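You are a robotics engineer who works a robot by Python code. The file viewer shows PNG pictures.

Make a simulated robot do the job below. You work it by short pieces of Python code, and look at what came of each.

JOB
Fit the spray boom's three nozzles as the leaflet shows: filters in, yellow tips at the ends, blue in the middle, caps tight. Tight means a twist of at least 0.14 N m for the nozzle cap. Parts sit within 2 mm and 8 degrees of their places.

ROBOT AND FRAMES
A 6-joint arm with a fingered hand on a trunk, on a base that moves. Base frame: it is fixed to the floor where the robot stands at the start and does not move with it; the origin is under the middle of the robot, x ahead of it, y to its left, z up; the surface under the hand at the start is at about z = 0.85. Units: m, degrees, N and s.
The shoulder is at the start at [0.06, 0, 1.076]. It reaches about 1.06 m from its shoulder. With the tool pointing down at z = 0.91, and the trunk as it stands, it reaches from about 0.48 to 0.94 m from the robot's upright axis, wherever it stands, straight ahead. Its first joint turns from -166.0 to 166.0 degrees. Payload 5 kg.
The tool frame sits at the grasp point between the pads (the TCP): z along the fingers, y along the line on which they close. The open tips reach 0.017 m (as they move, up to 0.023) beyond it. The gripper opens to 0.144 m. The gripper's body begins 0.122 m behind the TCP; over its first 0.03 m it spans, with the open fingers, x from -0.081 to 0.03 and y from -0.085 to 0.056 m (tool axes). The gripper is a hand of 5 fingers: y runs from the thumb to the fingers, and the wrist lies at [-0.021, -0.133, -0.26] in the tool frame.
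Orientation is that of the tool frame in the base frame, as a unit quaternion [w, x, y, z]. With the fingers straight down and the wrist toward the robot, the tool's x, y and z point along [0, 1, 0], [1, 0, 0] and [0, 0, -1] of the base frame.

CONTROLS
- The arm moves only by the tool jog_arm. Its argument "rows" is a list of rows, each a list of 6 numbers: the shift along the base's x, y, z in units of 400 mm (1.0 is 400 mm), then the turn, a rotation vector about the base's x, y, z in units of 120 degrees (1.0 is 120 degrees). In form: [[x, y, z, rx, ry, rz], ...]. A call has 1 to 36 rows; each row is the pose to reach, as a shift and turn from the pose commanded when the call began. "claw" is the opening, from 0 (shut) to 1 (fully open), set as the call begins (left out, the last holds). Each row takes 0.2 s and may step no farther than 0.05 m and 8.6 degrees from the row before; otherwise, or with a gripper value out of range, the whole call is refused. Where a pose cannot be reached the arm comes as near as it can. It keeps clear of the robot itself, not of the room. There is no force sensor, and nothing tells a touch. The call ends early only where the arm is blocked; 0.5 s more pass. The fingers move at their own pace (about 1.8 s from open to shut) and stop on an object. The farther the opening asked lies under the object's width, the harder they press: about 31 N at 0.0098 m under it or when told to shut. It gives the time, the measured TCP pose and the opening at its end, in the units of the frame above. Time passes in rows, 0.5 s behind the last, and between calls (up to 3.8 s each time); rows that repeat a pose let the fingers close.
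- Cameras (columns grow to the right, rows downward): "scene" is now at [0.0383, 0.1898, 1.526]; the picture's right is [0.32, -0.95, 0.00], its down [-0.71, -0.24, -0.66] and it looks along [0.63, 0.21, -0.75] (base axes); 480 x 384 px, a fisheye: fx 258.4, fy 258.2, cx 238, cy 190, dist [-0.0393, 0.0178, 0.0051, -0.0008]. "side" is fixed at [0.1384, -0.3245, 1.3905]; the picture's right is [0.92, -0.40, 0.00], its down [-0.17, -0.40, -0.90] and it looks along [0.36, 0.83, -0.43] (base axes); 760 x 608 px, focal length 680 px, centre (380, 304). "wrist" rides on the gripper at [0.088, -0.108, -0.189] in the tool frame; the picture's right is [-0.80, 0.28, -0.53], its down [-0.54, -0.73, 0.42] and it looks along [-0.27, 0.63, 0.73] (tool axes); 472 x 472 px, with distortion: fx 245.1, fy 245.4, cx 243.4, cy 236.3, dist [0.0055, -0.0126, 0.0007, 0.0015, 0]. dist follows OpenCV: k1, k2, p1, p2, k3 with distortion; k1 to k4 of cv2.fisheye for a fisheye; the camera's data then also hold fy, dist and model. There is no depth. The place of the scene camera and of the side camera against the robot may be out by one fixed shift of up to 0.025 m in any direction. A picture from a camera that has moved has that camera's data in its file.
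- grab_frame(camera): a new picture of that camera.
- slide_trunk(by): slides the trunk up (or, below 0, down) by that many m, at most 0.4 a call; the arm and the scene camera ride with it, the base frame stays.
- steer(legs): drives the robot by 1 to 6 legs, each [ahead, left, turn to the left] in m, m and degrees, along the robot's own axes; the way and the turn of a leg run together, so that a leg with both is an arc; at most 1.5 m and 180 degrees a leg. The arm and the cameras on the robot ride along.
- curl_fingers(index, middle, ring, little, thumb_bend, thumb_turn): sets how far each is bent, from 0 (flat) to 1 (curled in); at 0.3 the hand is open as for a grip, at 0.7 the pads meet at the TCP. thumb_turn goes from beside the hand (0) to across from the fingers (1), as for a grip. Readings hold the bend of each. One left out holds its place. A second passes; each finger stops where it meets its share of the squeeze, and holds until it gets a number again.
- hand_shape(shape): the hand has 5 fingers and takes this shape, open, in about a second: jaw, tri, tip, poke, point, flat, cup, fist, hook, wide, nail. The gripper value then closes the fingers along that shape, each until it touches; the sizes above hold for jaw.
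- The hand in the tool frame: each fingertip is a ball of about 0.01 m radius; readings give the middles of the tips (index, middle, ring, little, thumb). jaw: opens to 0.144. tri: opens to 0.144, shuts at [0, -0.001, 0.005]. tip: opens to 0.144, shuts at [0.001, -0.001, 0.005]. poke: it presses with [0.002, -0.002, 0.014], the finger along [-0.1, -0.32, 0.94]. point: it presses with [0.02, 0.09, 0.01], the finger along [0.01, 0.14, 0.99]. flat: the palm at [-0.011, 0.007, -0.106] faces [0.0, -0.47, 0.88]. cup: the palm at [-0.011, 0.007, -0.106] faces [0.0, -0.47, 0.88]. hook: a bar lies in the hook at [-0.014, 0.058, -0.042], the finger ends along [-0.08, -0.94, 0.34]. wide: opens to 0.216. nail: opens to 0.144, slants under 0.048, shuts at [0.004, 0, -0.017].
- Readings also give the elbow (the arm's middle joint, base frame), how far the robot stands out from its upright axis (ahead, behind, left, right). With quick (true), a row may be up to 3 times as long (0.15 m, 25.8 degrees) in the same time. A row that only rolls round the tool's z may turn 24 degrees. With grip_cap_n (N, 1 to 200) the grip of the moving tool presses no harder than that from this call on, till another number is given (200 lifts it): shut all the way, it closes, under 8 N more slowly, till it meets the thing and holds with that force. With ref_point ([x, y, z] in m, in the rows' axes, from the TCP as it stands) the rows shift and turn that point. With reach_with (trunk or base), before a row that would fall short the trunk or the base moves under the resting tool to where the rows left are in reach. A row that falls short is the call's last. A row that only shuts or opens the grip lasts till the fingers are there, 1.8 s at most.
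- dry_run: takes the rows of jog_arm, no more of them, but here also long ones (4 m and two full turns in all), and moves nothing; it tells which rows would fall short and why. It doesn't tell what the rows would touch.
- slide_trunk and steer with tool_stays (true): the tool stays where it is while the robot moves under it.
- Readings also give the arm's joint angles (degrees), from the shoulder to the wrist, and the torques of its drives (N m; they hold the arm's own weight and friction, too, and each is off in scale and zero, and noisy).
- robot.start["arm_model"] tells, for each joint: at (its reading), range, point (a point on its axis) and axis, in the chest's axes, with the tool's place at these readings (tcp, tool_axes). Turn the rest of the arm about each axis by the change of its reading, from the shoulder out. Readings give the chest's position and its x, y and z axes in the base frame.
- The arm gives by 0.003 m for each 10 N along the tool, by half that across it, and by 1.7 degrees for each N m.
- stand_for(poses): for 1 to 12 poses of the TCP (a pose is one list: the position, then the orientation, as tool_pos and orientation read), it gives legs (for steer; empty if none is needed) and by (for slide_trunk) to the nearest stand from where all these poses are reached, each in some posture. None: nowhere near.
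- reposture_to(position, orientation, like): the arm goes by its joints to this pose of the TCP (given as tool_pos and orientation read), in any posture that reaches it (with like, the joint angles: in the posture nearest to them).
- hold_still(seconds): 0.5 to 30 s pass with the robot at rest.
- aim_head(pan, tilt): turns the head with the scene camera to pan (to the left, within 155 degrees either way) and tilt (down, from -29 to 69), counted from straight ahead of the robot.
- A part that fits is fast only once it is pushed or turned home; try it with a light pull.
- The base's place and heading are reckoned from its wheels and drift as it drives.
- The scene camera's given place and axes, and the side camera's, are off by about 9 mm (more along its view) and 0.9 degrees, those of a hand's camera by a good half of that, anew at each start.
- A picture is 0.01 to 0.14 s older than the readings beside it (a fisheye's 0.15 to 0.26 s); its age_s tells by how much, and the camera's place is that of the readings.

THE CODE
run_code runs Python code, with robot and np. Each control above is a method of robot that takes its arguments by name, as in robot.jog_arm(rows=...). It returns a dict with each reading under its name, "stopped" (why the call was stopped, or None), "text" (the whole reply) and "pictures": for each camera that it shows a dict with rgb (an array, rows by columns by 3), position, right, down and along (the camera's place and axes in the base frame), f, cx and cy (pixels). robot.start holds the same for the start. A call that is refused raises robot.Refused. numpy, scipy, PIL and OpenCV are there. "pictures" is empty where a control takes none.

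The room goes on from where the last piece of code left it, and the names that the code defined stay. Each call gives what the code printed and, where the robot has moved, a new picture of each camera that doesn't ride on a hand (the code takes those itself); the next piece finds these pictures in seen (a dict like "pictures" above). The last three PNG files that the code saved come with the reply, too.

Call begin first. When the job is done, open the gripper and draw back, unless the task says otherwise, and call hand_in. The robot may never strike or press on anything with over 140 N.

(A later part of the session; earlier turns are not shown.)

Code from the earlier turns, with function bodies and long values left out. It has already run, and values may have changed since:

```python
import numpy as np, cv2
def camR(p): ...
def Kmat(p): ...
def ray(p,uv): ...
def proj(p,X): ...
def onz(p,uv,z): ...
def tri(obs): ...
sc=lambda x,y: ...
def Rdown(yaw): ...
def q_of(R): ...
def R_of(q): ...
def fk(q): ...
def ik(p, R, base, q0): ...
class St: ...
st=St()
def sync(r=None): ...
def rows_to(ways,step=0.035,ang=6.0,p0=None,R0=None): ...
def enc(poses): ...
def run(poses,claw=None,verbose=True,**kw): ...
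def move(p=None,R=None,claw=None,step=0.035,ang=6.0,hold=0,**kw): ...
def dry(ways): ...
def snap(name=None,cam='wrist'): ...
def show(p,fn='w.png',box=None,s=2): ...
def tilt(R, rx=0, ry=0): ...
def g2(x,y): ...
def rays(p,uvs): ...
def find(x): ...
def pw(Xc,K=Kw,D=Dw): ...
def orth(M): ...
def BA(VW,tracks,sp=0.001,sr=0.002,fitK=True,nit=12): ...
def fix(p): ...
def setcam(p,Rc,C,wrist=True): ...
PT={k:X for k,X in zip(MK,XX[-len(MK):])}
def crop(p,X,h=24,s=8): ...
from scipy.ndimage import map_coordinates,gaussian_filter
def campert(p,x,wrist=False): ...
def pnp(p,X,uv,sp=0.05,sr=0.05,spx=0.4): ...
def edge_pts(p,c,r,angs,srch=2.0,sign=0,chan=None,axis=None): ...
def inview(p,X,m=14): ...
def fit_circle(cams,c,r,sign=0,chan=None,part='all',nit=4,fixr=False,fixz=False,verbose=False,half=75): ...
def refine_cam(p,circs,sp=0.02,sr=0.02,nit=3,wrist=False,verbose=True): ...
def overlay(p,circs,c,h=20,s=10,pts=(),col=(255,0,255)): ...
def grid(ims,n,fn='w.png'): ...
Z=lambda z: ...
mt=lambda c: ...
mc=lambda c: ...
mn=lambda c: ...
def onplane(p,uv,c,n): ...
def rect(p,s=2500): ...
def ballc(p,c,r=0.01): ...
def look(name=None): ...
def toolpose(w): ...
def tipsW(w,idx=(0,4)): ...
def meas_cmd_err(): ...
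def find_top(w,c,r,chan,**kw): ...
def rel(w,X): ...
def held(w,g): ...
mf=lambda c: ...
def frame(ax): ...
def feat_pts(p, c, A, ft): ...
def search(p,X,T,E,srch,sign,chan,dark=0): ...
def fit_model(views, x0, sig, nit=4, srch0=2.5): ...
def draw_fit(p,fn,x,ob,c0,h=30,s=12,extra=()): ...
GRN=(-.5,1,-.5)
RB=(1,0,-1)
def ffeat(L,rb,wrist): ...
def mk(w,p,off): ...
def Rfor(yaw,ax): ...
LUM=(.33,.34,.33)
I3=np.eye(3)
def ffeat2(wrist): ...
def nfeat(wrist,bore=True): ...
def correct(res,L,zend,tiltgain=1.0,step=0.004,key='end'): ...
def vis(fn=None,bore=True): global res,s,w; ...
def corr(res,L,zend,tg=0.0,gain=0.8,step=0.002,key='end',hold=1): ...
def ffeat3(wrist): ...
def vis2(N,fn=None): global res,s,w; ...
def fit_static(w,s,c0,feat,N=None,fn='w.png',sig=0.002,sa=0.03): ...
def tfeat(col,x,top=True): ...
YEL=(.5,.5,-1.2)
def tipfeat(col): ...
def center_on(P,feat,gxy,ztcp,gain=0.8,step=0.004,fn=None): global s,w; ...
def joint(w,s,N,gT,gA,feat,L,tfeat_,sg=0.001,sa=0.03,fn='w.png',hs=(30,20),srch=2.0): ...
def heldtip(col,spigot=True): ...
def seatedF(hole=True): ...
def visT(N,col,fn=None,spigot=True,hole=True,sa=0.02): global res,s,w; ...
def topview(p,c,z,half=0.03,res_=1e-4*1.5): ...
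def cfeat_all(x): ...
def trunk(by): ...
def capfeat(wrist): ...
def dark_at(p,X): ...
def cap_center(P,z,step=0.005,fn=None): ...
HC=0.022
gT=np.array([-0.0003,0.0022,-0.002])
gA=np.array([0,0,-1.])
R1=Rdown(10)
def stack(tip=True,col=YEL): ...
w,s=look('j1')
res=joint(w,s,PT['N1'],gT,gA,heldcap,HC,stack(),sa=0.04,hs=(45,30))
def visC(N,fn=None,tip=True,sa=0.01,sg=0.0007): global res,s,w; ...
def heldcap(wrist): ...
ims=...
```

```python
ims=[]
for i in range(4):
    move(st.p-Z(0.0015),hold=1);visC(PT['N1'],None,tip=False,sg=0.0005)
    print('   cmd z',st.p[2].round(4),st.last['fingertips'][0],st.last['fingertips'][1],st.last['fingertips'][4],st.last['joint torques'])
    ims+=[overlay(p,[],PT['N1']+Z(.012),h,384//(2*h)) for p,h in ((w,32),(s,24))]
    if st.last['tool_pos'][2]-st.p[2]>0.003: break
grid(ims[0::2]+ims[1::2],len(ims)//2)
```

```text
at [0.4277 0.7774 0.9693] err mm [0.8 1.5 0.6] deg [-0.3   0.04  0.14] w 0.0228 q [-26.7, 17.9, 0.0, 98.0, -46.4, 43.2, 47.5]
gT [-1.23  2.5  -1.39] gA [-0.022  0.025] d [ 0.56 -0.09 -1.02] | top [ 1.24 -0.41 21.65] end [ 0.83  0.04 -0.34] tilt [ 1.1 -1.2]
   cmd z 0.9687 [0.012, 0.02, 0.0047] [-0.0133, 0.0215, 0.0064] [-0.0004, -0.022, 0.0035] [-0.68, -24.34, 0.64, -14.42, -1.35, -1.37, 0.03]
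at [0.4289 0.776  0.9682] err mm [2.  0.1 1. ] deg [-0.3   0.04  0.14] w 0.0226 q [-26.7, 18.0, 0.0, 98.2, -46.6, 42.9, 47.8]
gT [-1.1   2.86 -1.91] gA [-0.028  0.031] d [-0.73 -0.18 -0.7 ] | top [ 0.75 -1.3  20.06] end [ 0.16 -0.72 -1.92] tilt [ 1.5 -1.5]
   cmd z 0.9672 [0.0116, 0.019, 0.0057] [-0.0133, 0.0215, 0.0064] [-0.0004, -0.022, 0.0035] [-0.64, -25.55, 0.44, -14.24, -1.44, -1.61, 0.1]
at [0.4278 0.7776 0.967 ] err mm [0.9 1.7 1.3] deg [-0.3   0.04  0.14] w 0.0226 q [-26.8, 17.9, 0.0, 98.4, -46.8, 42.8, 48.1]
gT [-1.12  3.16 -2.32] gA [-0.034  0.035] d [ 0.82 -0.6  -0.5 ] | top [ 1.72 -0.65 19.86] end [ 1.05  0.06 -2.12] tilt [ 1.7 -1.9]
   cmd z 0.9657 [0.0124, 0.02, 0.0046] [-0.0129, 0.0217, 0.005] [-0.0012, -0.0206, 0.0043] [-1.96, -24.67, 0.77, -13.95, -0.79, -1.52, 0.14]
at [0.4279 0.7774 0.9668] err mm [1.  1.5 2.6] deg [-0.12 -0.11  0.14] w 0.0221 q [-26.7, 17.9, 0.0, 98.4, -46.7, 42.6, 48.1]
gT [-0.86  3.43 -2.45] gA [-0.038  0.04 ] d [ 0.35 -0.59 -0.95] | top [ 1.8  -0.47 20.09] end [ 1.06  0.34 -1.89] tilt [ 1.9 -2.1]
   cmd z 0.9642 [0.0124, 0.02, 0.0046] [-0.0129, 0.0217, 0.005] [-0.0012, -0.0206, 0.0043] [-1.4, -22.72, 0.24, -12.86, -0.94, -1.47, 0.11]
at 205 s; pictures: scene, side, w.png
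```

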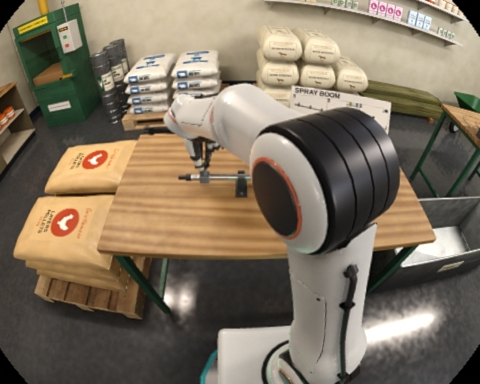

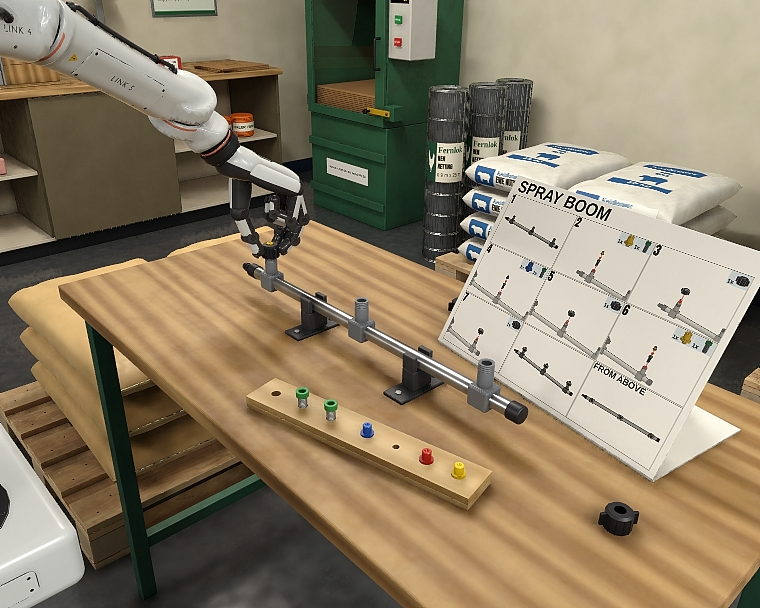

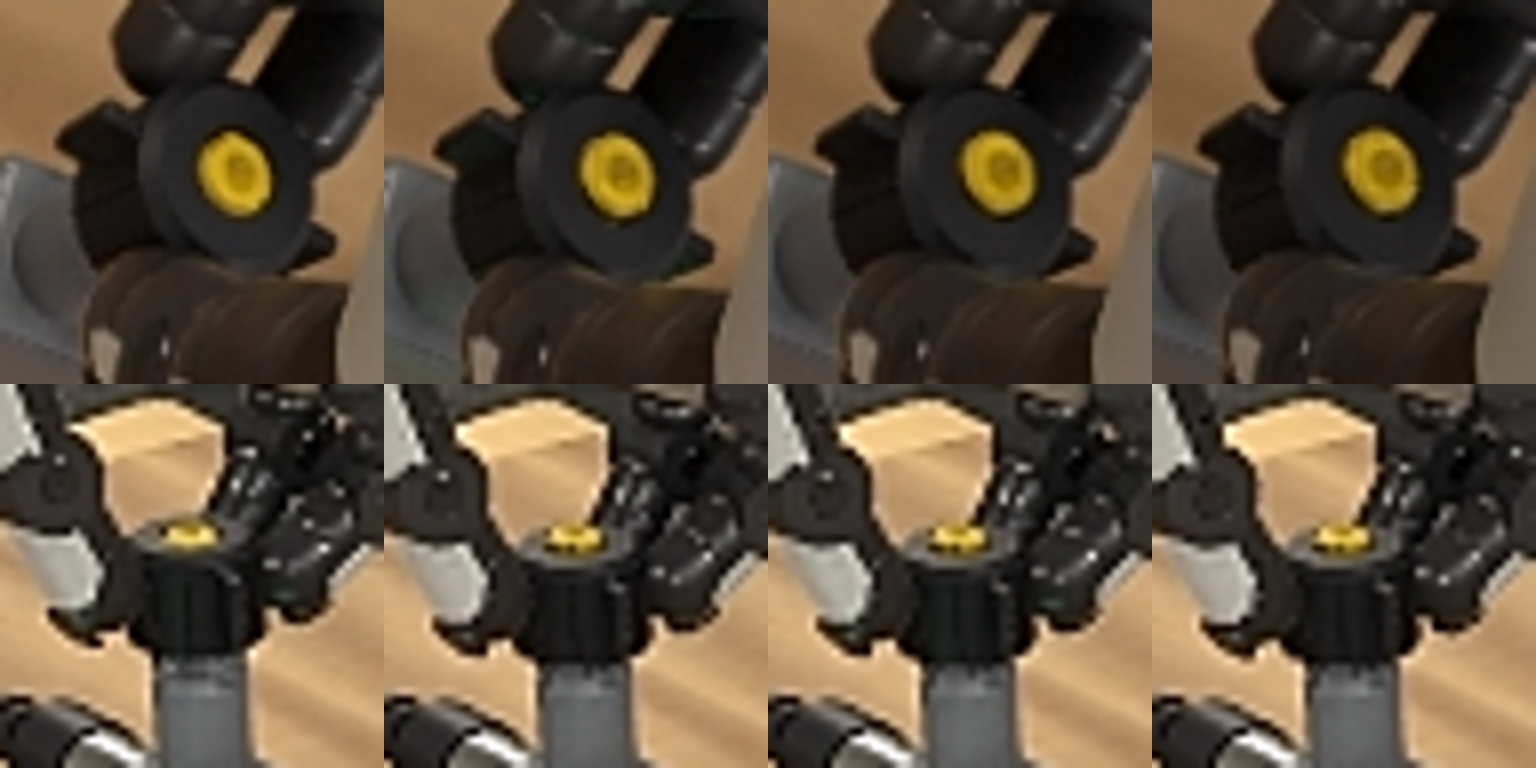

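```python
GCAP=np.array([0.0,0.0027,0])
def pose_at(N,yaw,z):
    R=Rdown(yaw);p=np.r_[N[:2],z]-R.apply(GCAP);return p,R
def arc(N,y0,y1,z0,z1,dy=6):
    n=max(1,int(np.ceil(abs(y1-y0)/dy)));return [pose_at(N,y0+(y1-y0)*i/n,z0+(z1-z0)*i/n) for i in range(1,n+1)]
for y1 in (-70,125):
    t=robot.dry_run(rows=enc(arc(PT['N1'],10,y1,st.p[2],st.p[2])))['text'];print(y1,t[:300])
base=(-0.1326,0.3327,18.65,1.05)
for k in ('N1','N2','N3'):
  for sg in (-1,1):
    q,e=ik(PT[k]+Z(.017),Rdown(20),base,st.last['joint angles'])
    for a in range(20,20+sg*141,sg*20):
        q,e=ik(PT[k]+Z(.017),Rdown(a),base,q);print(k,a,q.round().tolist(),round(e,4))
print(st.p,pose_at(PT['N1'],10,0)[0],np.degrees((st.R*Rdown(10).inv()).as_rotvec()))
```

```text
-70 every row is in reach
fingertips at the last pose, as now bent (base frame): [[0.447, 0.765, 0.96], [0.423, 0.756, 0.96], [0.393, 0.774, 1.058], [0.377, 0.77, 1.065], [0.42, 0.799, 0.961]]
125 every row is in reach
fingertips at the last pose, as now bent (base frame): [[0.41, 0.785, 0.96], [0.429, 0.8, 0.96], [0.463, 0.791, 1.058], [0.478, 0.798, 1.065], [0.444, 0.759, 0.961]]
N1 20 [-24.0, 18.0, 0.0, 99.0, -36.0, 36.0, 33.0] 0.0
N1 0 [-29.0, 21.0, 0.0, 95.0, -53.0, 52.0, 57.0] 0.0
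N1 -20 [-32.0, 26.0, 0.0, 86.0, -60.0, 71.0, 70.0] 0.0
N1 -40 [-33.0, 34.0, 0.0, 75.0, -65.0, 91.0, 76.0] 0.0
N1 -60 [-33.0, 43.0, 0.0, 61.0, -71.0, 112.0, 79.0] 0.0
N1 -80 [-32.0, 54.0, 0.0, 42.0, -81.0, 138.0, 74.0] 0.0
N1 -100 [-29.0, 61.0, 0.0, 30.0, -96.0, 164.0, 68.0] 0.0144
N1 -120 [-26.0, 59.0, 0.0, 33.0, -85.0, 164.0, 87.0] 0.0378
N1 20 [-24.0, 18.0, 0.0, 99.0, -36.0, 36.0, 33.0] 0.0
N1 40 [-19.0, 18.0, 0.0, 99.0, -5.0, 30.0, -12.0] 0.0
N1 60 [-15.0, 20.0, 0.0, 95.0, 19.0, 39.0, -57.0] 0.0
N1 80 [-11.0, 26.0, 0.0, 87.0, 24.0, 56.0, -86.0] 0.0
N1 100 [-10.0, 33.0, 0.0, 76.0, 19.0, 75.0, -108.0] 0.0
N1 120 [-10.0, 42.0, 0.0, 62.0, 9.0, 95.0, -129.0] 0.0
N1 140 [-11.0, 53.0, 0.0, 44.0, -6.0, 119.0, -151.0] 0.0
N1 160 [-14.0, 58.0, 0.0, 35.0, -20.0, 135.0, -172.0] 0.0206
N2 20 [4.0, 11.0, 0.0, 108.0, 1.0, 28.0, -18.0] 0.0
N2 0 [-2.0, 10.0, 0.0, 109.0, -35.0, 33.0, 32.0] 0.0
N2 -20 [-7.0, 13.0, 0.0, 105.0, -53.0, 48.0, 59.0] 0.0
N2 -40 [-10.0, 19.0, 0.0, 98.0, -60.0, 66.0, 73.0] 0.0
N2 -60 [-12.0, 25.0, 0.0, 88.0, -64.0, 85.0, 80.0] 0.0
N2 -80 [-12.0, 33.0, 0.0, 77.0, -67.0, 104.0, 85.0] 0.0
N2 -100 [-10.0, 41.0, 0.0, 63.0, -71.0, 124.0, 87.0] 0.0
N2 -120 [-8.0, 49.0, 0.0, 49.0, -80.0, 146.0, 85.0] 0.0
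N2 20 [4.0, 11.0, 0.0, 108.0, 1.0, 28.0, -18.0] 0.0
N2 40 [9.0, 14.0, 0.0, 104.0, 23.0, 39.0, -64.0] 0.0
N2 60 [12.0, 19.0, 0.0, 97.0, 26.0, 56.0, -92.0] 0.0
N2 80 [13.0, 26.0, 0.0, 87.0, 20.0, 74.0, -113.0] 0.0
N2 100 [13.0, 34.0, 0.0, 75.0, 10.0, 93.0, -133.0] 0.0
N2 120 [12.0, 42.0, 0.0, 62.0, -3.0, 112.0, -153.0] 0.0
N2 140 [8.0, 47.0, 0.0, 53.0, -17.0, 127.0, -172.0] 0.0172
N2 160 [2.0, 41.0, 0.0, 62.0, -20.0, 117.0, -172.0] 0.0908
N3 20 [31.0, 22.0, 0.0, 93.0, 21.0, 43.0, -64.0] 0.0
N3 0 [26.0, 18.0, 0.0, 98.0, 2.0, 31.0, -23.0] 0.0
N3 -20 [21.0, 18.0, 0.0, 99.0, -30.0, 34.0, 24.0] 0.0
N3 -40 [17.0, 20.0, 0.0, 95.0, -50.0, 48.0, 53.0] 0.0
N3 -60 [13.0, 25.0, 0.0, 88.0, -59.0, 67.0, 67.0] 0.0
N3 -80 [12.0, 32.0, 0.0, 77.0, -64.0, 86.0, 75.0] 0.0
N3 -100 [11.0, 41.0, 0.0, 63.0, -69.0, 107.0, 78.0] 0.0
N3 -120 [13.0, 52.0, 0.0, 46.0, -78.0, 132.0, 76.0] 0.0
N3 20 [31.0, 22.0, 0.0, 93.0, 21.0, 43.0, -64.0] 0.0
N3 40 [34.0, 28.0, 0.0, 85.0, 23.0, 60.0, -92.0] 0.0
N3 60 [35.0, 35.0, 0.0, 73.0, 17.0, 79.0, -113.0] 0.0
N3 80 [34.0, 45.0, 0.0, 58.0, 6.0, 101.0, -133.0] 0.0
N3 100 [33.0, 56.0, 0.0, 38.0, -11.0, 126.0, -156.0] 0.0
N3 120 [30.0, 56.0, 0.0, 38.0, -20.0, 131.0, -172.0] 0.037
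N3 140 [24.0, 48.0, 0.0, 52.0, -21.0, 118.0, -172.0] 0.1092
N3 160 [17.0, 41.0, 0.0, 65.0, -27.0, 106.0, -172.0] 0.175
[0.4269 0.7759 0.9642] [0.4272 0.7765 0.    ] [ 0.5025 -0.5122 -0.    ]
at 205 s; pictures: scene, side
```

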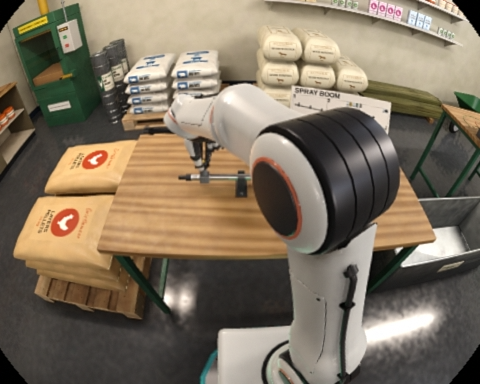

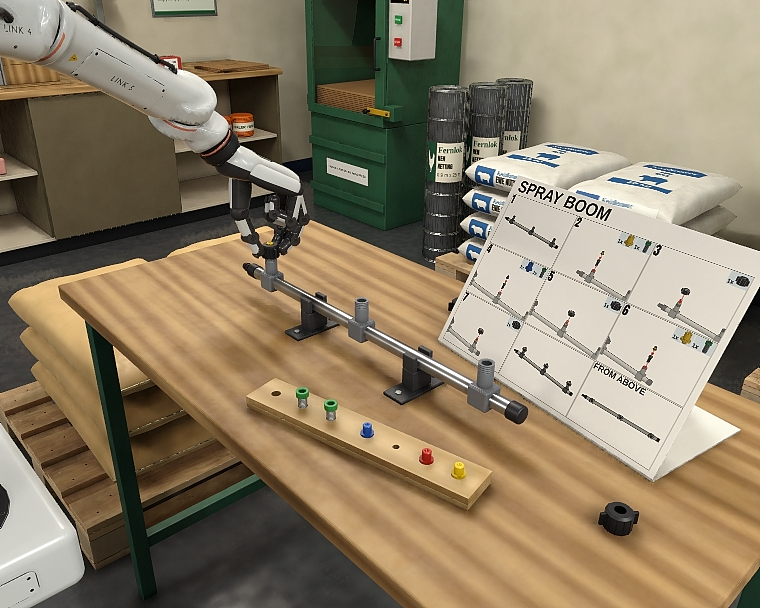

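```python
def wing_angle(w,ctop,rng=(-50,51),ret=False):
    # angle (deg, counter-clockwise from above) of the wing from the tool's +x axis
    tp,Rt=toolpose(w);a0=np.arctan2(Rt[1,0],Rt[0,0]);g_=w['rgb'].astype(float).mean(2);sc_=[]
    rr,hh=np.meshgrid(np.linspace(.0175,.0215,5),np.linspace(-.0055,-.017,8));A=np.arange(*rng)
    for a in A:
        an=a0+np.radians(a);e=np.array([np.cos(an),np.sin(an),0]);t=np.array([-e[1],e[0],0])
        X=ctop+rr.ravel()[:,None]*e+hh.ravel()[:,None]*np.array([0,0,1.]);v=0
        for o in (-.0015,0,.0015):
            uv=proj(w,X+o*t);v+=np.clip(map_coordinates(g_,[uv[:,1],uv[:,0]],order=1),35,70).mean()/3
        Xo=np.array([ctop+r*e+o*t+Z(h) for r,o,h in [(.0238,0,-.006),(.0238,0,-.011),(.0238,0,-.016),(.021,-.0038,-.0045),(.0225,-.003,-.0045),(.0225,.003,-.018)]]);uv=proj(w,Xo)
        sc_.append(v-0.6*np.clip(map_coordinates(g_,[uv[:,1],uv[:,0]],order=1),35,70).mean())
    return int(A[np.argmin(gaussian_filter(np.array(sc_),1.5))])
def capstate(N,ztop):
    global w,s
    w,s=look();tp,Rt=toolpose(w)
    f=lambda wr:[('c',-.0025,.0157,130,210,9,-1,LUM),('c',-HC,.0157,150,205,10,1,LUM),('c',-.0025,.0157,-35,5,5,1,LUM)] if wr else [('c',-HC,.0157,115,245,16,1,LUM)]
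    V=[(w,lambda x:(N+x[:3]-x[3:6],I3,f(True))),(s,lambda x:(N+x[:3],I3,f(False)))]
    x,sd,ob=fit_model(V,np.r_[0,0,ztop,0,0,0],[.0005,.0005,.002]+[.0008]*3,srch0=2.0)
    c=N+x[:3]-x[3:6];wa=wing_angle(w,c);r=st.last
    er=np.degrees((R_of(r['orientation'])*st.R.inv()).as_rotvec());yaw=np.degrees(np.arctan2(Rt[1,1],Rt[0,1]))
    print('yaw %.1f wing %d | cap'%(yaw,wa),(x[:3]*1000).round(1),'in tool',(rel(w,c)*1000).round(1),'| perr',((np.array(r['tool_pos'])-st.p)*1000).round(1),'yawerr %.2f'%er[2],'t7',r['joint torques'][6],'tipx',[r['fingertips'][i][0] for i in (0,1,4)],'w',r['grip_width'])
    return x[2],wa,[overlay(p,[],N+Z(.012),h,384//(2*h)) for p,h in ((w,38),(s,24))]
def pad(im): o=np.zeros((384,384,3),np.uint8);o[:im.shape[0],:im.shape[1]]=im;return o
def stroke(N,ys,z0,ztop,dzdeg=0.0025/360,dy=4,stopslip=None):
    ims=[];z=z0;wa0=None
    ztop,wa0,im=capstate(N,ztop)
    for y0,y1 in zip(ys[:-1],ys[1:]):
        z1=z-dzdeg*abs(y1-y0);ps=arc(N,y0,y1,z,z1,dy);run(ps+ps[-1:],verbose=False);z=z1
        ztop,wa,im=capstate(N,ztop);ims.append(im)
        if stopslip and wa-wa0>stopslip: break
    ims=ims[-4:];grid([pad(i[0]) for i in ims]+[pad(i[1]) for i in ims],len(ims));return ztop,y1
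zt,y=stroke(PT['N1'],[10,-10,-35,-60],0.9647,0.020)
```

```text
yaw 10.2 wing -2 | cap [ 0.1 -0.3 19.6] in tool [-1.5  2.4 -1.8] | perr [1.  1.5 2.6] yawerr 0.14 t7 0.11 tipx [0.0124, -0.0129, -0.0012] w 0.0221
yaw -9.7 wing -1 | cap [-0.2 -0.3 19.4] in tool [-1.8  2.6 -1.3] | perr [ 0.6 -0.   2.5] yawerr 0.18 t7 0.07 tipx [0.0124, -0.0129, -0.0012] w 0.0217
yaw -34.8 wing -2 | cap [ 0.1 -0.7 18.8] in tool [-1.7  3.1 -1.2] | perr [-0.3 -1.5  3.1] yawerr 0.18 t7 0.07 tipx [0.0124, -0.0128, 0.0] w 0.0222
yaw -60.1 wing -4 | cap [ 0.  -0.1 18.3] in tool [-1.2  3.4 -1.2] | perr [0.8 0.7 1.5] yawerr -0.09 t7 -0.02 tipx [0.0112, -0.0128, 0.0] w 0.0211
at 210 s; pictures: scene, side, w.png
```

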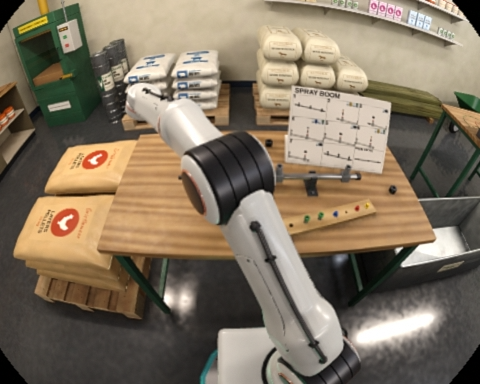

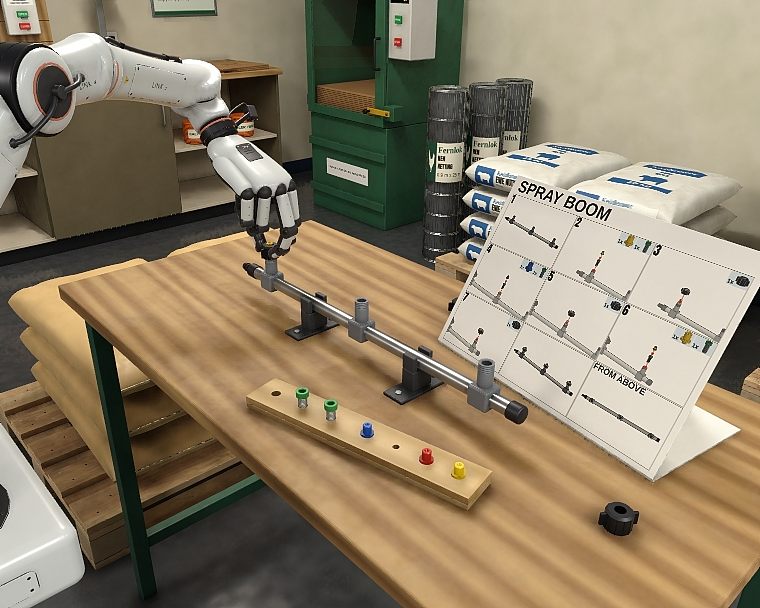

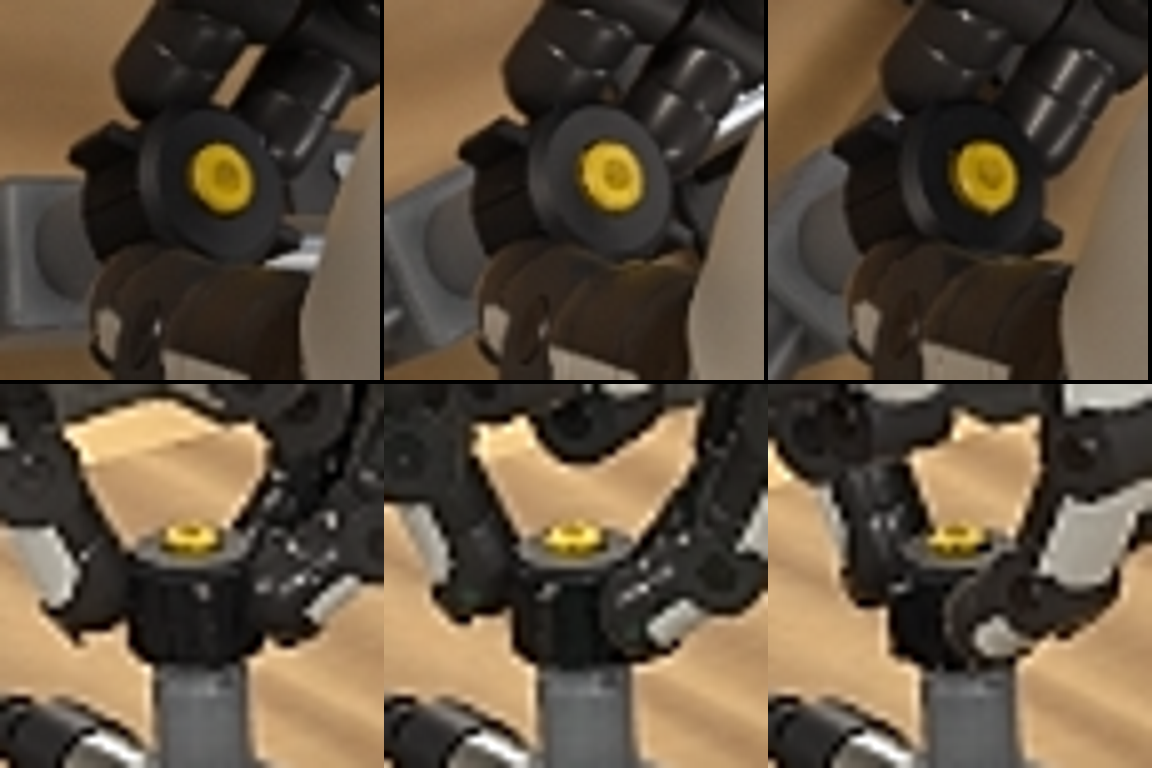

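```python
GCAP=np.array([-0.0005,0.0028,0])
def regrip(N,y0,y1,z,claw=0.125,cap=14):
    move(st.p+Z(0.001),claw=0.45,hold=2,verbose=False)
    ps=arc(N,y0,y1,st.p[2],z,7);run(ps+ps[-1:],verbose=False)
    zt_,wa,im=capstate(N,zt)
    move(claw=0.26,hold=1,verbose=False);move(claw=claw,hold=3,grip_cap_n=cap,verbose=False)
    return wa
regrip(PT['N1'],-60,120,0.9625)
zt,y=stroke(PT['N1'],[120,90,60,30,0,-30,-60],0.9622,zt,stopslip=8)
```

```text
yaw 120.4 wing -3 | cap [-0.2 -0.1 18.6] in tool [ 1.1  2.3 -5. ] | perr [-0.5 -0.1 -0.4] yawerr 0.38 t7 0.1 tipx [0.0115, -0.0126, -0.0008] w 0.0661
yaw 120.1 wing -3 | cap [ 0.1 -0.2 18.4] in tool [ 0.7  2.  -5. ] | perr [-0.7 -0.2 -0.7] yawerr 0.02 t7 0.02 tipx [0.0129, -0.0127, -0.0002] w 0.0239
yaw 90.1 wing 1 | cap [ 0.3 -0.2 18.1] in tool [ 0.6  2.6 -4.9] | perr [ 1.1 -1.2  1.6] yawerr 0.11 t7 0.01 tipx [0.0132, -0.0123, -0.0002] w 0.0219
yaw 60.0 wing 3 | cap [-0.1 -0.2 17.9] in tool [ 0.3  2.7 -5.2] | perr [ 1.6 -1.2  0.8] yawerr -0.02 t7 0.27 tipx [0.0132, -0.0118, -0.0013] w 0.0222
yaw 30.1 wing 0 | cap [-0.3 -0.1 17.5] in tool [-0.4  2.4 -5.4] | perr [-0.1 -0.4 -0.4] yawerr 0.16 t7 0.19 tipx [0.0122, -0.0118, 0.0003] w 0.0235
yaw -0.1 wing 3 | cap [-0.1 -0.4 17.8] in tool [-0.2  3.2 -5.3] | perr [-0.6 -1.8  0.5] yawerr -0.16 t7 0.37 tipx [0.0122, -0.0118, 0.0003] w 0.0222
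yaw -29.8 wing 2 | cap [ 0.1 -0.4 17.7] in tool [-0.1  2.9 -6.1] | perr [ 0.3 -1.8 -0.4] yawerr 0.16 t7 0.37 tipx [0.0122, -0.012, 0.0003] w 0.0225
yaw -60.1 wing 3 | cap [ 0.1 -0.4 17.4] in tool [-0.1  4.6 -5.4] | perr [-0.9  0.2  0.8] yawerr -0.09 t7 0.36 tipx [0.0122, -0.012, 0.0001] w 0.0217
at 233 s; pictures: scene, side, w.png
```

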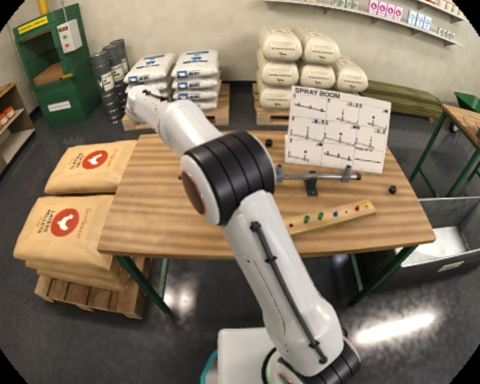

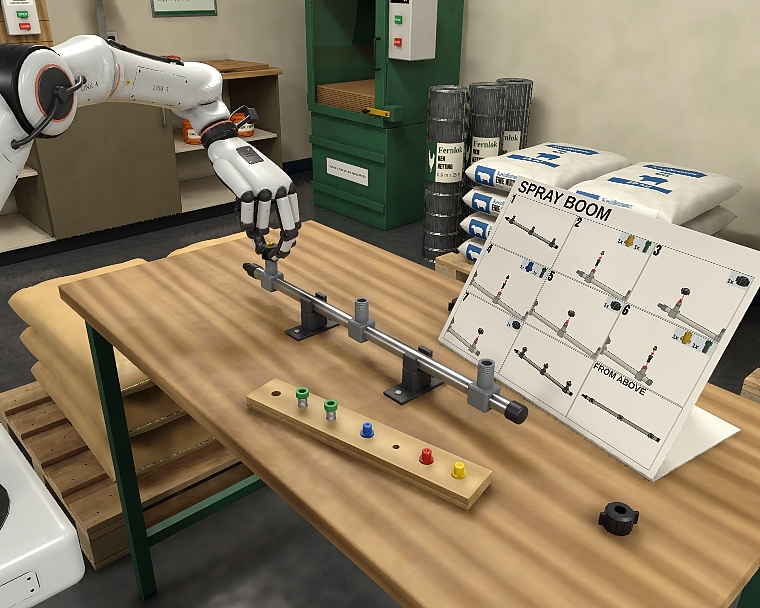

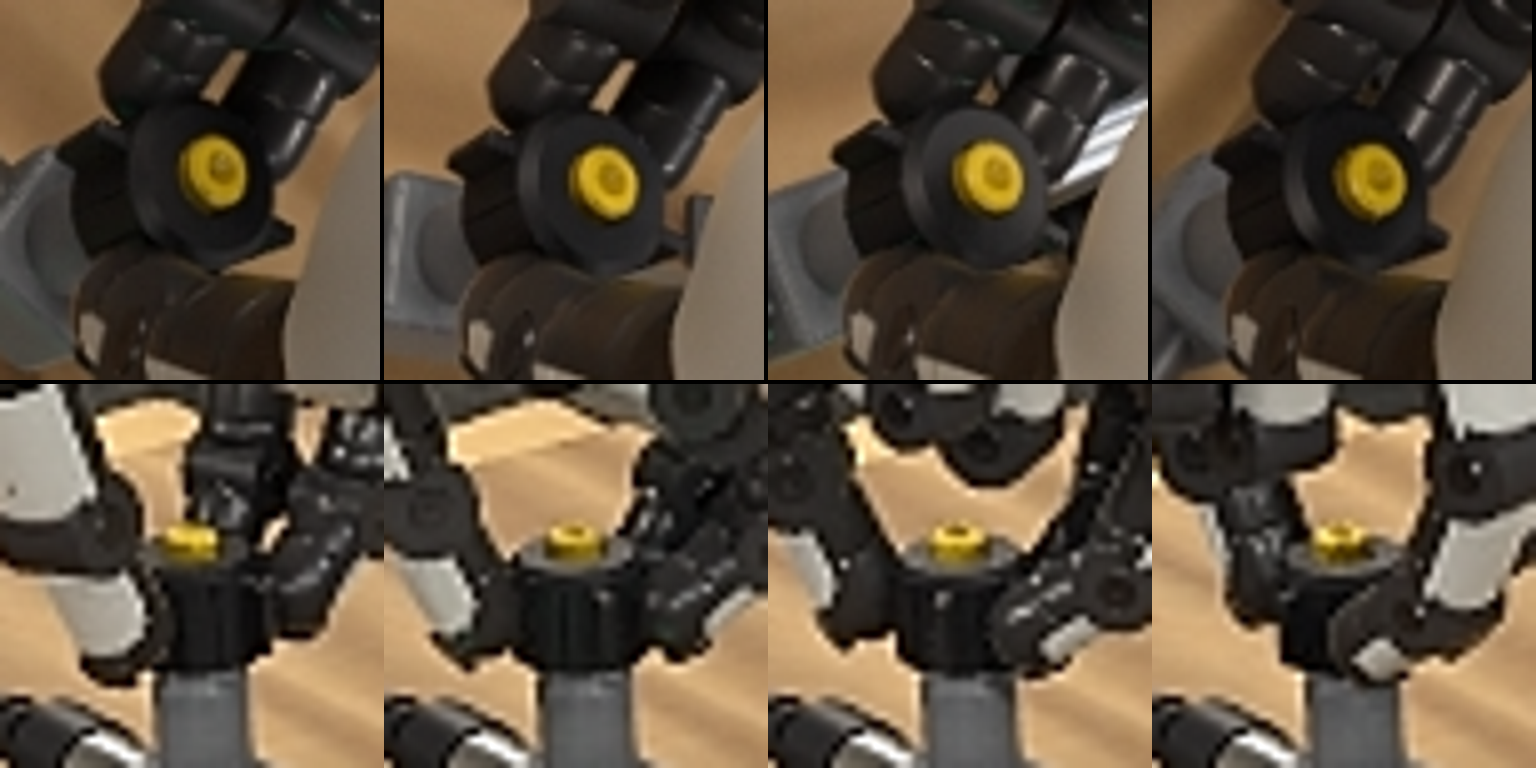

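```python
regrip(PT['N1'],-60,120,0.9613)
zt,y=stroke(PT['N1'],[120,100,80,60,40,20,0,-20,-40,-60],0.961,zt,stopslip=10)
```

```text
yaw 120.0 wing 4 | cap [-0.1 -0.1 17.3] in tool [ 1.3  2.7 -4.5] | perr [0.7 0.1 0.9] yawerr 0.02 t7 0.02 tipx [0.0129, -0.0118, -0.0001] w 0.0654
yaw 119.9 wing 1 | cap [ 0.2 -0.  17.1] in tool [ 0.4  2.2 -3.9] | perr [0.3 0.  0.8] yawerr -0.09 t7 0.07 tipx [0.0124, -0.0136, 0.0003] w 0.0209
yaw 99.9 wing 4 | cap [-0.  -0.2 17.2] in tool [ 0.7  1.9 -5.3] | perr [ 0.5 -0.   0.3] yawerr -0.13 t7 0.04 tipx [0.0133, -0.0129, 0.0003] w 0.0218
yaw 80.2 wing 4 | cap [-0.1 -0.4 17. ] in tool [ 0.7  1.7 -5.2] | perr [ 0.3 -0.6 -0.4] yawerr 0.24 t7 0.23 tipx [0.0133, -0.0129, 0.0003] w 0.0214
yaw 59.7 wing 4 | cap [-0.4 -0.3 16.7] in tool [ 0.9  1.8 -5.2] | perr [ 0.7 -1.2 -0.3] yawerr -0.27 t7 0.31 tipx [0.0133, -0.0127, 0.0003] w 0.0213
yaw 39.9 wing 3 | cap [ 0.  -0.3 16.6] in tool [ 0.2  1.9 -4.5] | perr [ 0.7 -0.8  1. ] yawerr -0.05 t7 0.37 tipx [0.0117, -0.0127, 0.0003] w 0.0206
yaw 20.1 wing 5 | cap [-0.1 -0.2 16.4] in tool [ 0.   2.3 -4.9] | perr [ 0.7 -1.4  0.1] yawerr 0.04 t7 0.47 tipx [0.0115, -0.0127, -0.001] w 0.0213
yaw -0.1 wing 3 | cap [ 0.  -0.2 16.2] in tool [-0.   2.4 -4.8] | perr [ 0.4 -2.   0.1] yawerr -0.16 t7 0.53 tipx [0.0116, -0.0127, -0.0003] w 0.0217
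yaw -20.1 wing 4 | cap [-0.  -0.3 16.1] in tool [-0.1  2.5 -4.8] | perr [ 0.4 -1.9 -0.2] yawerr -0.04 t7 0.39 tipx [0.0116, -0.0135, -0.0003] w 0.0217
yaw -39.9 wing -1 | cap [-0.2 -0.4 15.9] in tool [-0.4  3.4 -4.3] | perr [-1.7 -1.   0.7] yawerr 0.05 t7 0.29 tipx [0.0131, -0.0135, 0.001] w 0.022
yaw -60.1 wing 4 | cap [-0.2 -0.2 15.8] in tool [ 0.5  4.  -5.3] | perr [-1.2 -0.8  0.9] yawerr -0.09 t7 0.1 tipx [0.0125, -0.014, -0.0002] w 0.0216
at 257 s; pictures: scene, side, w.png
```

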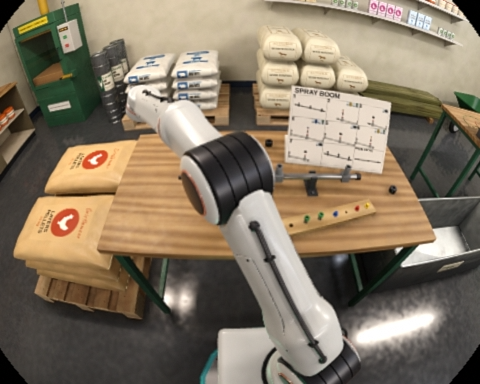

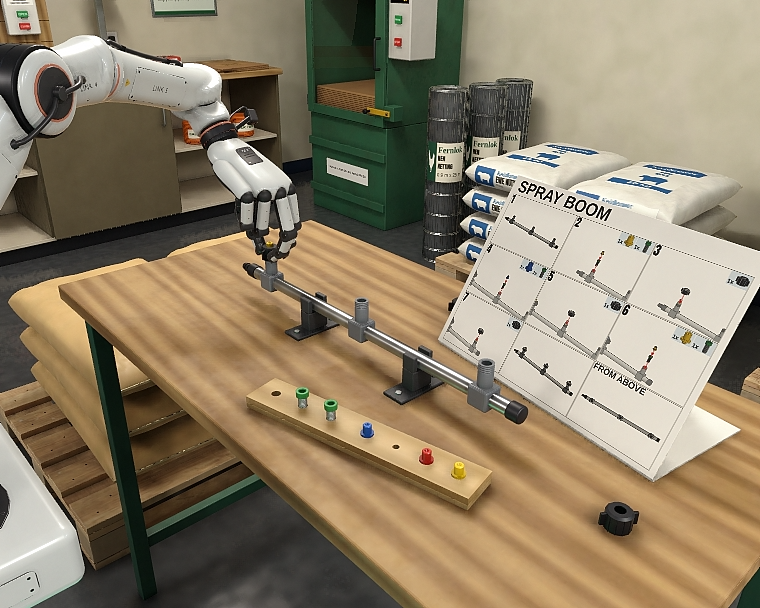

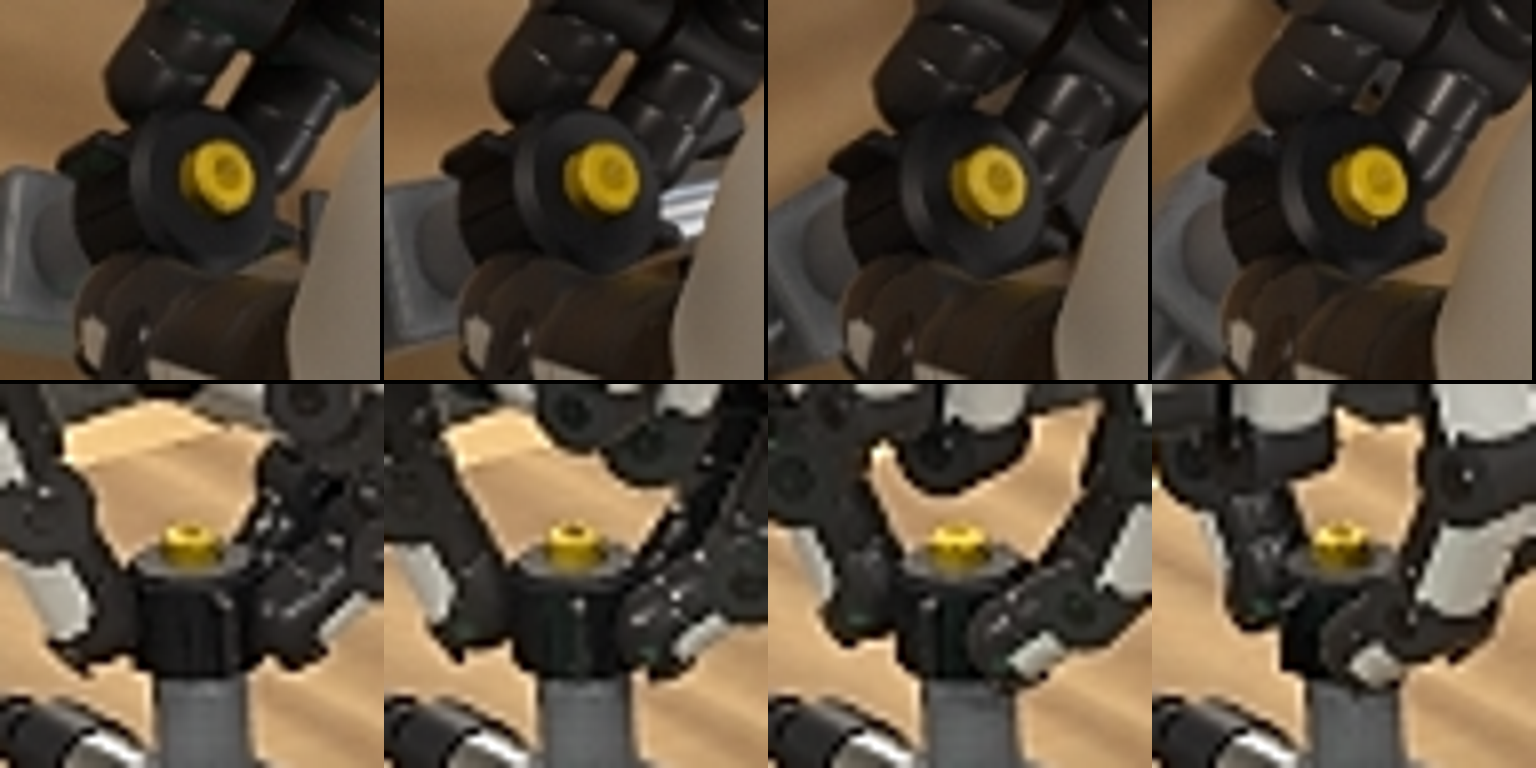

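```python
regrip(PT['N1'],-60,120,0.9598)
zt,y=stroke(PT['N1'],[120,100,80,60,40,20,0,-20,-40,-60],0.9596,zt,dzdeg=0.003/360,stopslip=10)
```

```text
yaw 120.1 wing 1 | cap [-0.3 -0.1 15.5] in tool [ 0.2  1.8 -4.7] | perr [-1.5  0.5  0.2] yawerr 0.02 t7 0.04 tipx [0.012, -0.0119, 0.0] w 0.0652
yaw 119.9 wing -1 | cap [ 0.2 -0.  15.3] in tool [-0.2  1.3 -4.8] | perr [-0.2  1.2  0. ] yawerr -0.20 t7 -0.04 tipx [0.0127, -0.012, 0.0004] w 0.0237
yaw 99.9 wing 0 | cap [ 0.3 -0.  15.1] in tool [-0.3  1.6 -3.7] | perr [0.2 1.5 2. ] yawerr -0.13 t7 0.02 tipx [0.0127, -0.013, 0.0004] w 0.0201
yaw 80.0 wing 2 | cap [-0.  -0.1 15.4] in tool [-0.3  2.  -4.2] | perr [-0.1  0.1  1.7] yawerr 0.02 t7 0.22 tipx [0.0127, -0.0125, -0.0001] w 0.0215
yaw 60.0 wing 3 | cap [-0.3 -0.  14.9] in tool [-0.7  1.6 -5. ] | perr [-0.7  0.4 -0.8] yawerr 0.09 t7 0.2 tipx [0.0119, -0.0128, -0.0001] w 0.022
yaw 40.1 wing 3 | cap [-0.  -0.1 14.8] in tool [-1.2  2.2 -4. ] | perr [-0.2  0.5  0.2] yawerr 0.10 t7 0.16 tipx [0.0119, -0.0128, -0.0009] w 0.0219
yaw 20.0 wing 4 | cap [ 0.1 -0.3 14.8] in tool [-0.8  2.  -4.8] | perr [1.  0.4 0.5] yawerr -0.05 t7 0.29 tipx [0.0119, -0.013, -0.0009] w 0.0215
yaw 0.2 wing 3 | cap [-0.1 -0.2 14.6] in tool [-1.2  2.1 -4.3] | perr [ 1.  -0.3  0.5] yawerr 0.24 t7 0.27 tipx [0.0132, -0.0114, -0.0009] w 0.0215
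yaw -20.3 wing 5 | cap [-0.2 -0.3 14.6] in tool [-0.7  2.3 -5.2] | perr [ 0.7 -1.4  0.1] yawerr -0.36 t7 0.32 tipx [0.0132, -0.0125, -0.0001] w 0.022
yaw -40.0 wing 6 | cap [ 0.1 -0.3 14.6] in tool [-0.4  3.1 -4.5] | perr [ 0.3 -1.9  0.4] yawerr -0.05 t7 0.3 tipx [0.0127, -0.0125, -0.0001] w 0.0214
yaw -59.8 wing 3 | cap [-0.2 -0.3 14.6] in tool [-1.   3.3 -4.6] | perr [ 0.5 -1.2  0.9] yawerr 0.27 t7 0.25 tipx [0.0127, -0.0134, -0.0001] w 0.0216
at 281 s; pictures: scene, side, w.png
```

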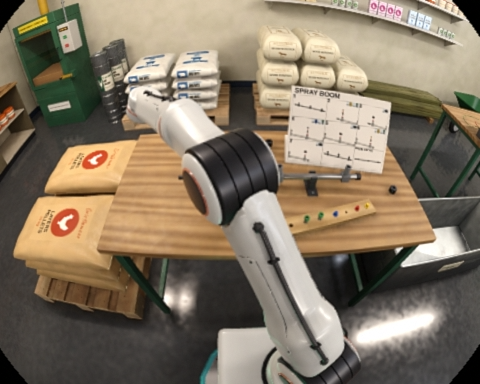

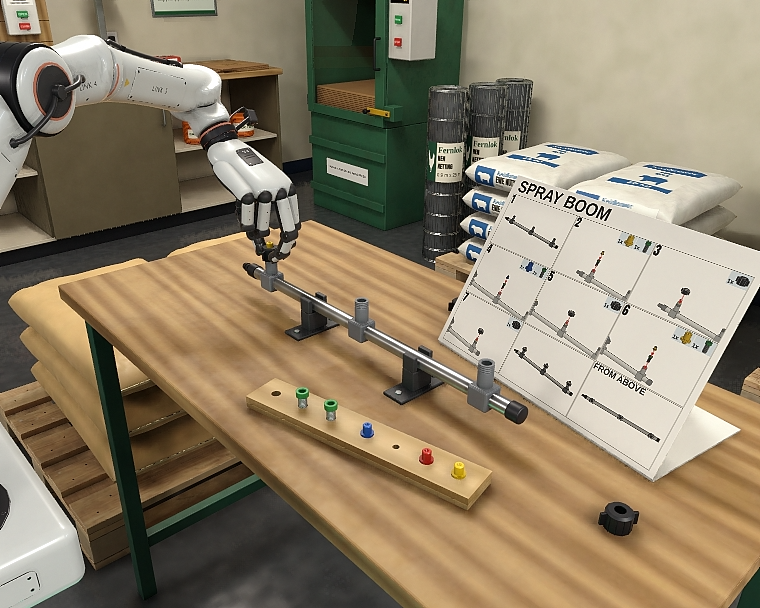

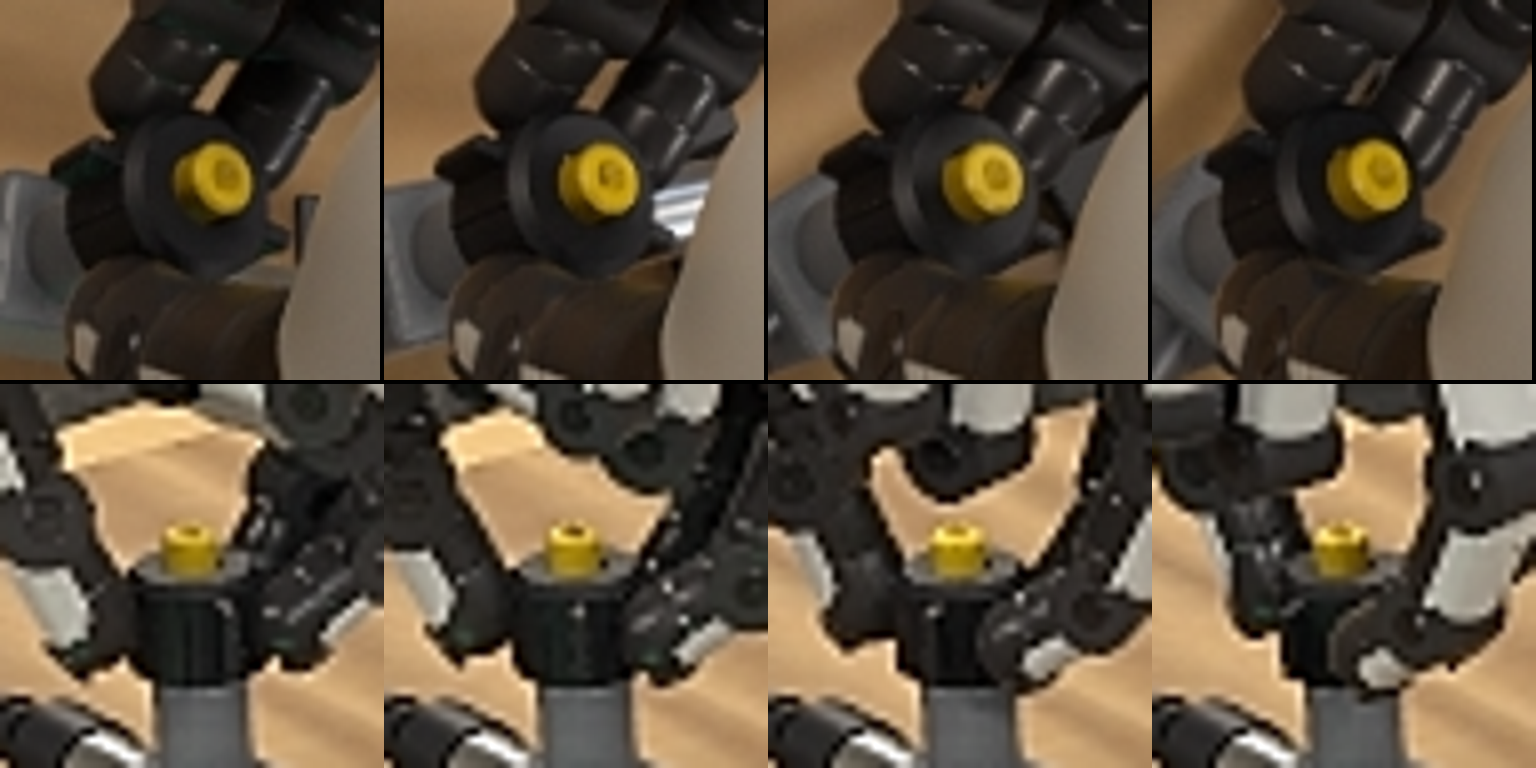

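```python
regrip(PT['N1'],-60,120,0.9583)
zt,y=stroke(PT['N1'],list(range(120,-61,-15)),0.9581,zt,dzdeg=0.003/360,stopslip=10)
```

```text
yaw 120.2 wing 3 | cap [-0.2  0.  14.3] in tool [ 0.6  1.3 -4.4] | perr [-0.1  1.3  1.1] yawerr 0.13 t7 0.06 tipx [0.0116, -0.0124, -0.0006] w 0.0654
yaw 119.9 wing 1 | cap [ 0.2 -0.1 14.2] in tool [-0.3  1.8 -4.1] | perr [-0.7  0.4  1. ] yawerr -0.09 t7 -0.04 tipx [0.0131, -0.0128, -0.0001] w 0.0221
yaw 105.2 wing 2 | cap [ 0.2 -0.2 14.1] in tool [-0.1  1.6 -4.5] | perr [-0.4  0.3  1.2] yawerr 0.17 t7 -0.01 tipx [0.0119, -0.0128, -0.0001] w 0.0221
yaw 89.8 wing 4 | cap [ 0.2 -0.2 14. ] in tool [-0.1  1.8 -4.6] | perr [ 0.3 -0.7  1.4] yawerr -0.23 t7 0.11 tipx [0.0123, -0.0128, -0.0013] w 0.0221
yaw 75.1 wing 4 | cap [ 0.1 -0.2 13.7] in tool [-0.1  1.9 -4.4] | perr [ 0.5 -0.8  1.4] yawerr 0.07 t7 0.17 tipx [0.0123, -0.0128, -0.0013] w 0.0216
yaw 59.8 wing 4 | cap [-0.3 -0.1 13.6] in tool [-0.2  1.8 -4.4] | perr [0.7 0.1 1. ] yawerr -0.27 t7 0.11 tipx [0.0123, -0.0128, -0.0013] w 0.0213
yaw 45.1 wing 6 | cap [-0.2 -0.2 13.6] in tool [-0.2  2.2 -4.4] | perr [ 0.8 -0.   1.1] yawerr 0.08 t7 0.33 tipx [0.0123, -0.0133, -0.0013] w 0.0213
yaw 30.1 wing 6 | cap [-0.2  0.  13.5] in tool [-0.9  2.2 -4.3] | perr [-0.5  0.1 -0. ] yawerr 0.10 t7 0.3 tipx [0.0123, -0.013, -0.0013] w 0.0218
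yaw 15.3 wing 9 | cap [ 0.2 -0.3 13.5] in tool [-1.6  2.2 -5.2] | perr [0.3 1.2 1.5] yawerr 0.37 t7 0.53 tipx [0.0124, -0.0134, -0.0024] w 0.0236
yaw 0.4 wing 14 | cap [ 0.1 -0.2 13.3] in tool [-1.3  3.5 -4.2] | perr [-0.4 -0.4  1.5] yawerr 0.32 t7 0.49 tipx [0.012, -0.0133, -0.0034] w 0.0229
at 302 s; pictures: scene, side, w.png
```

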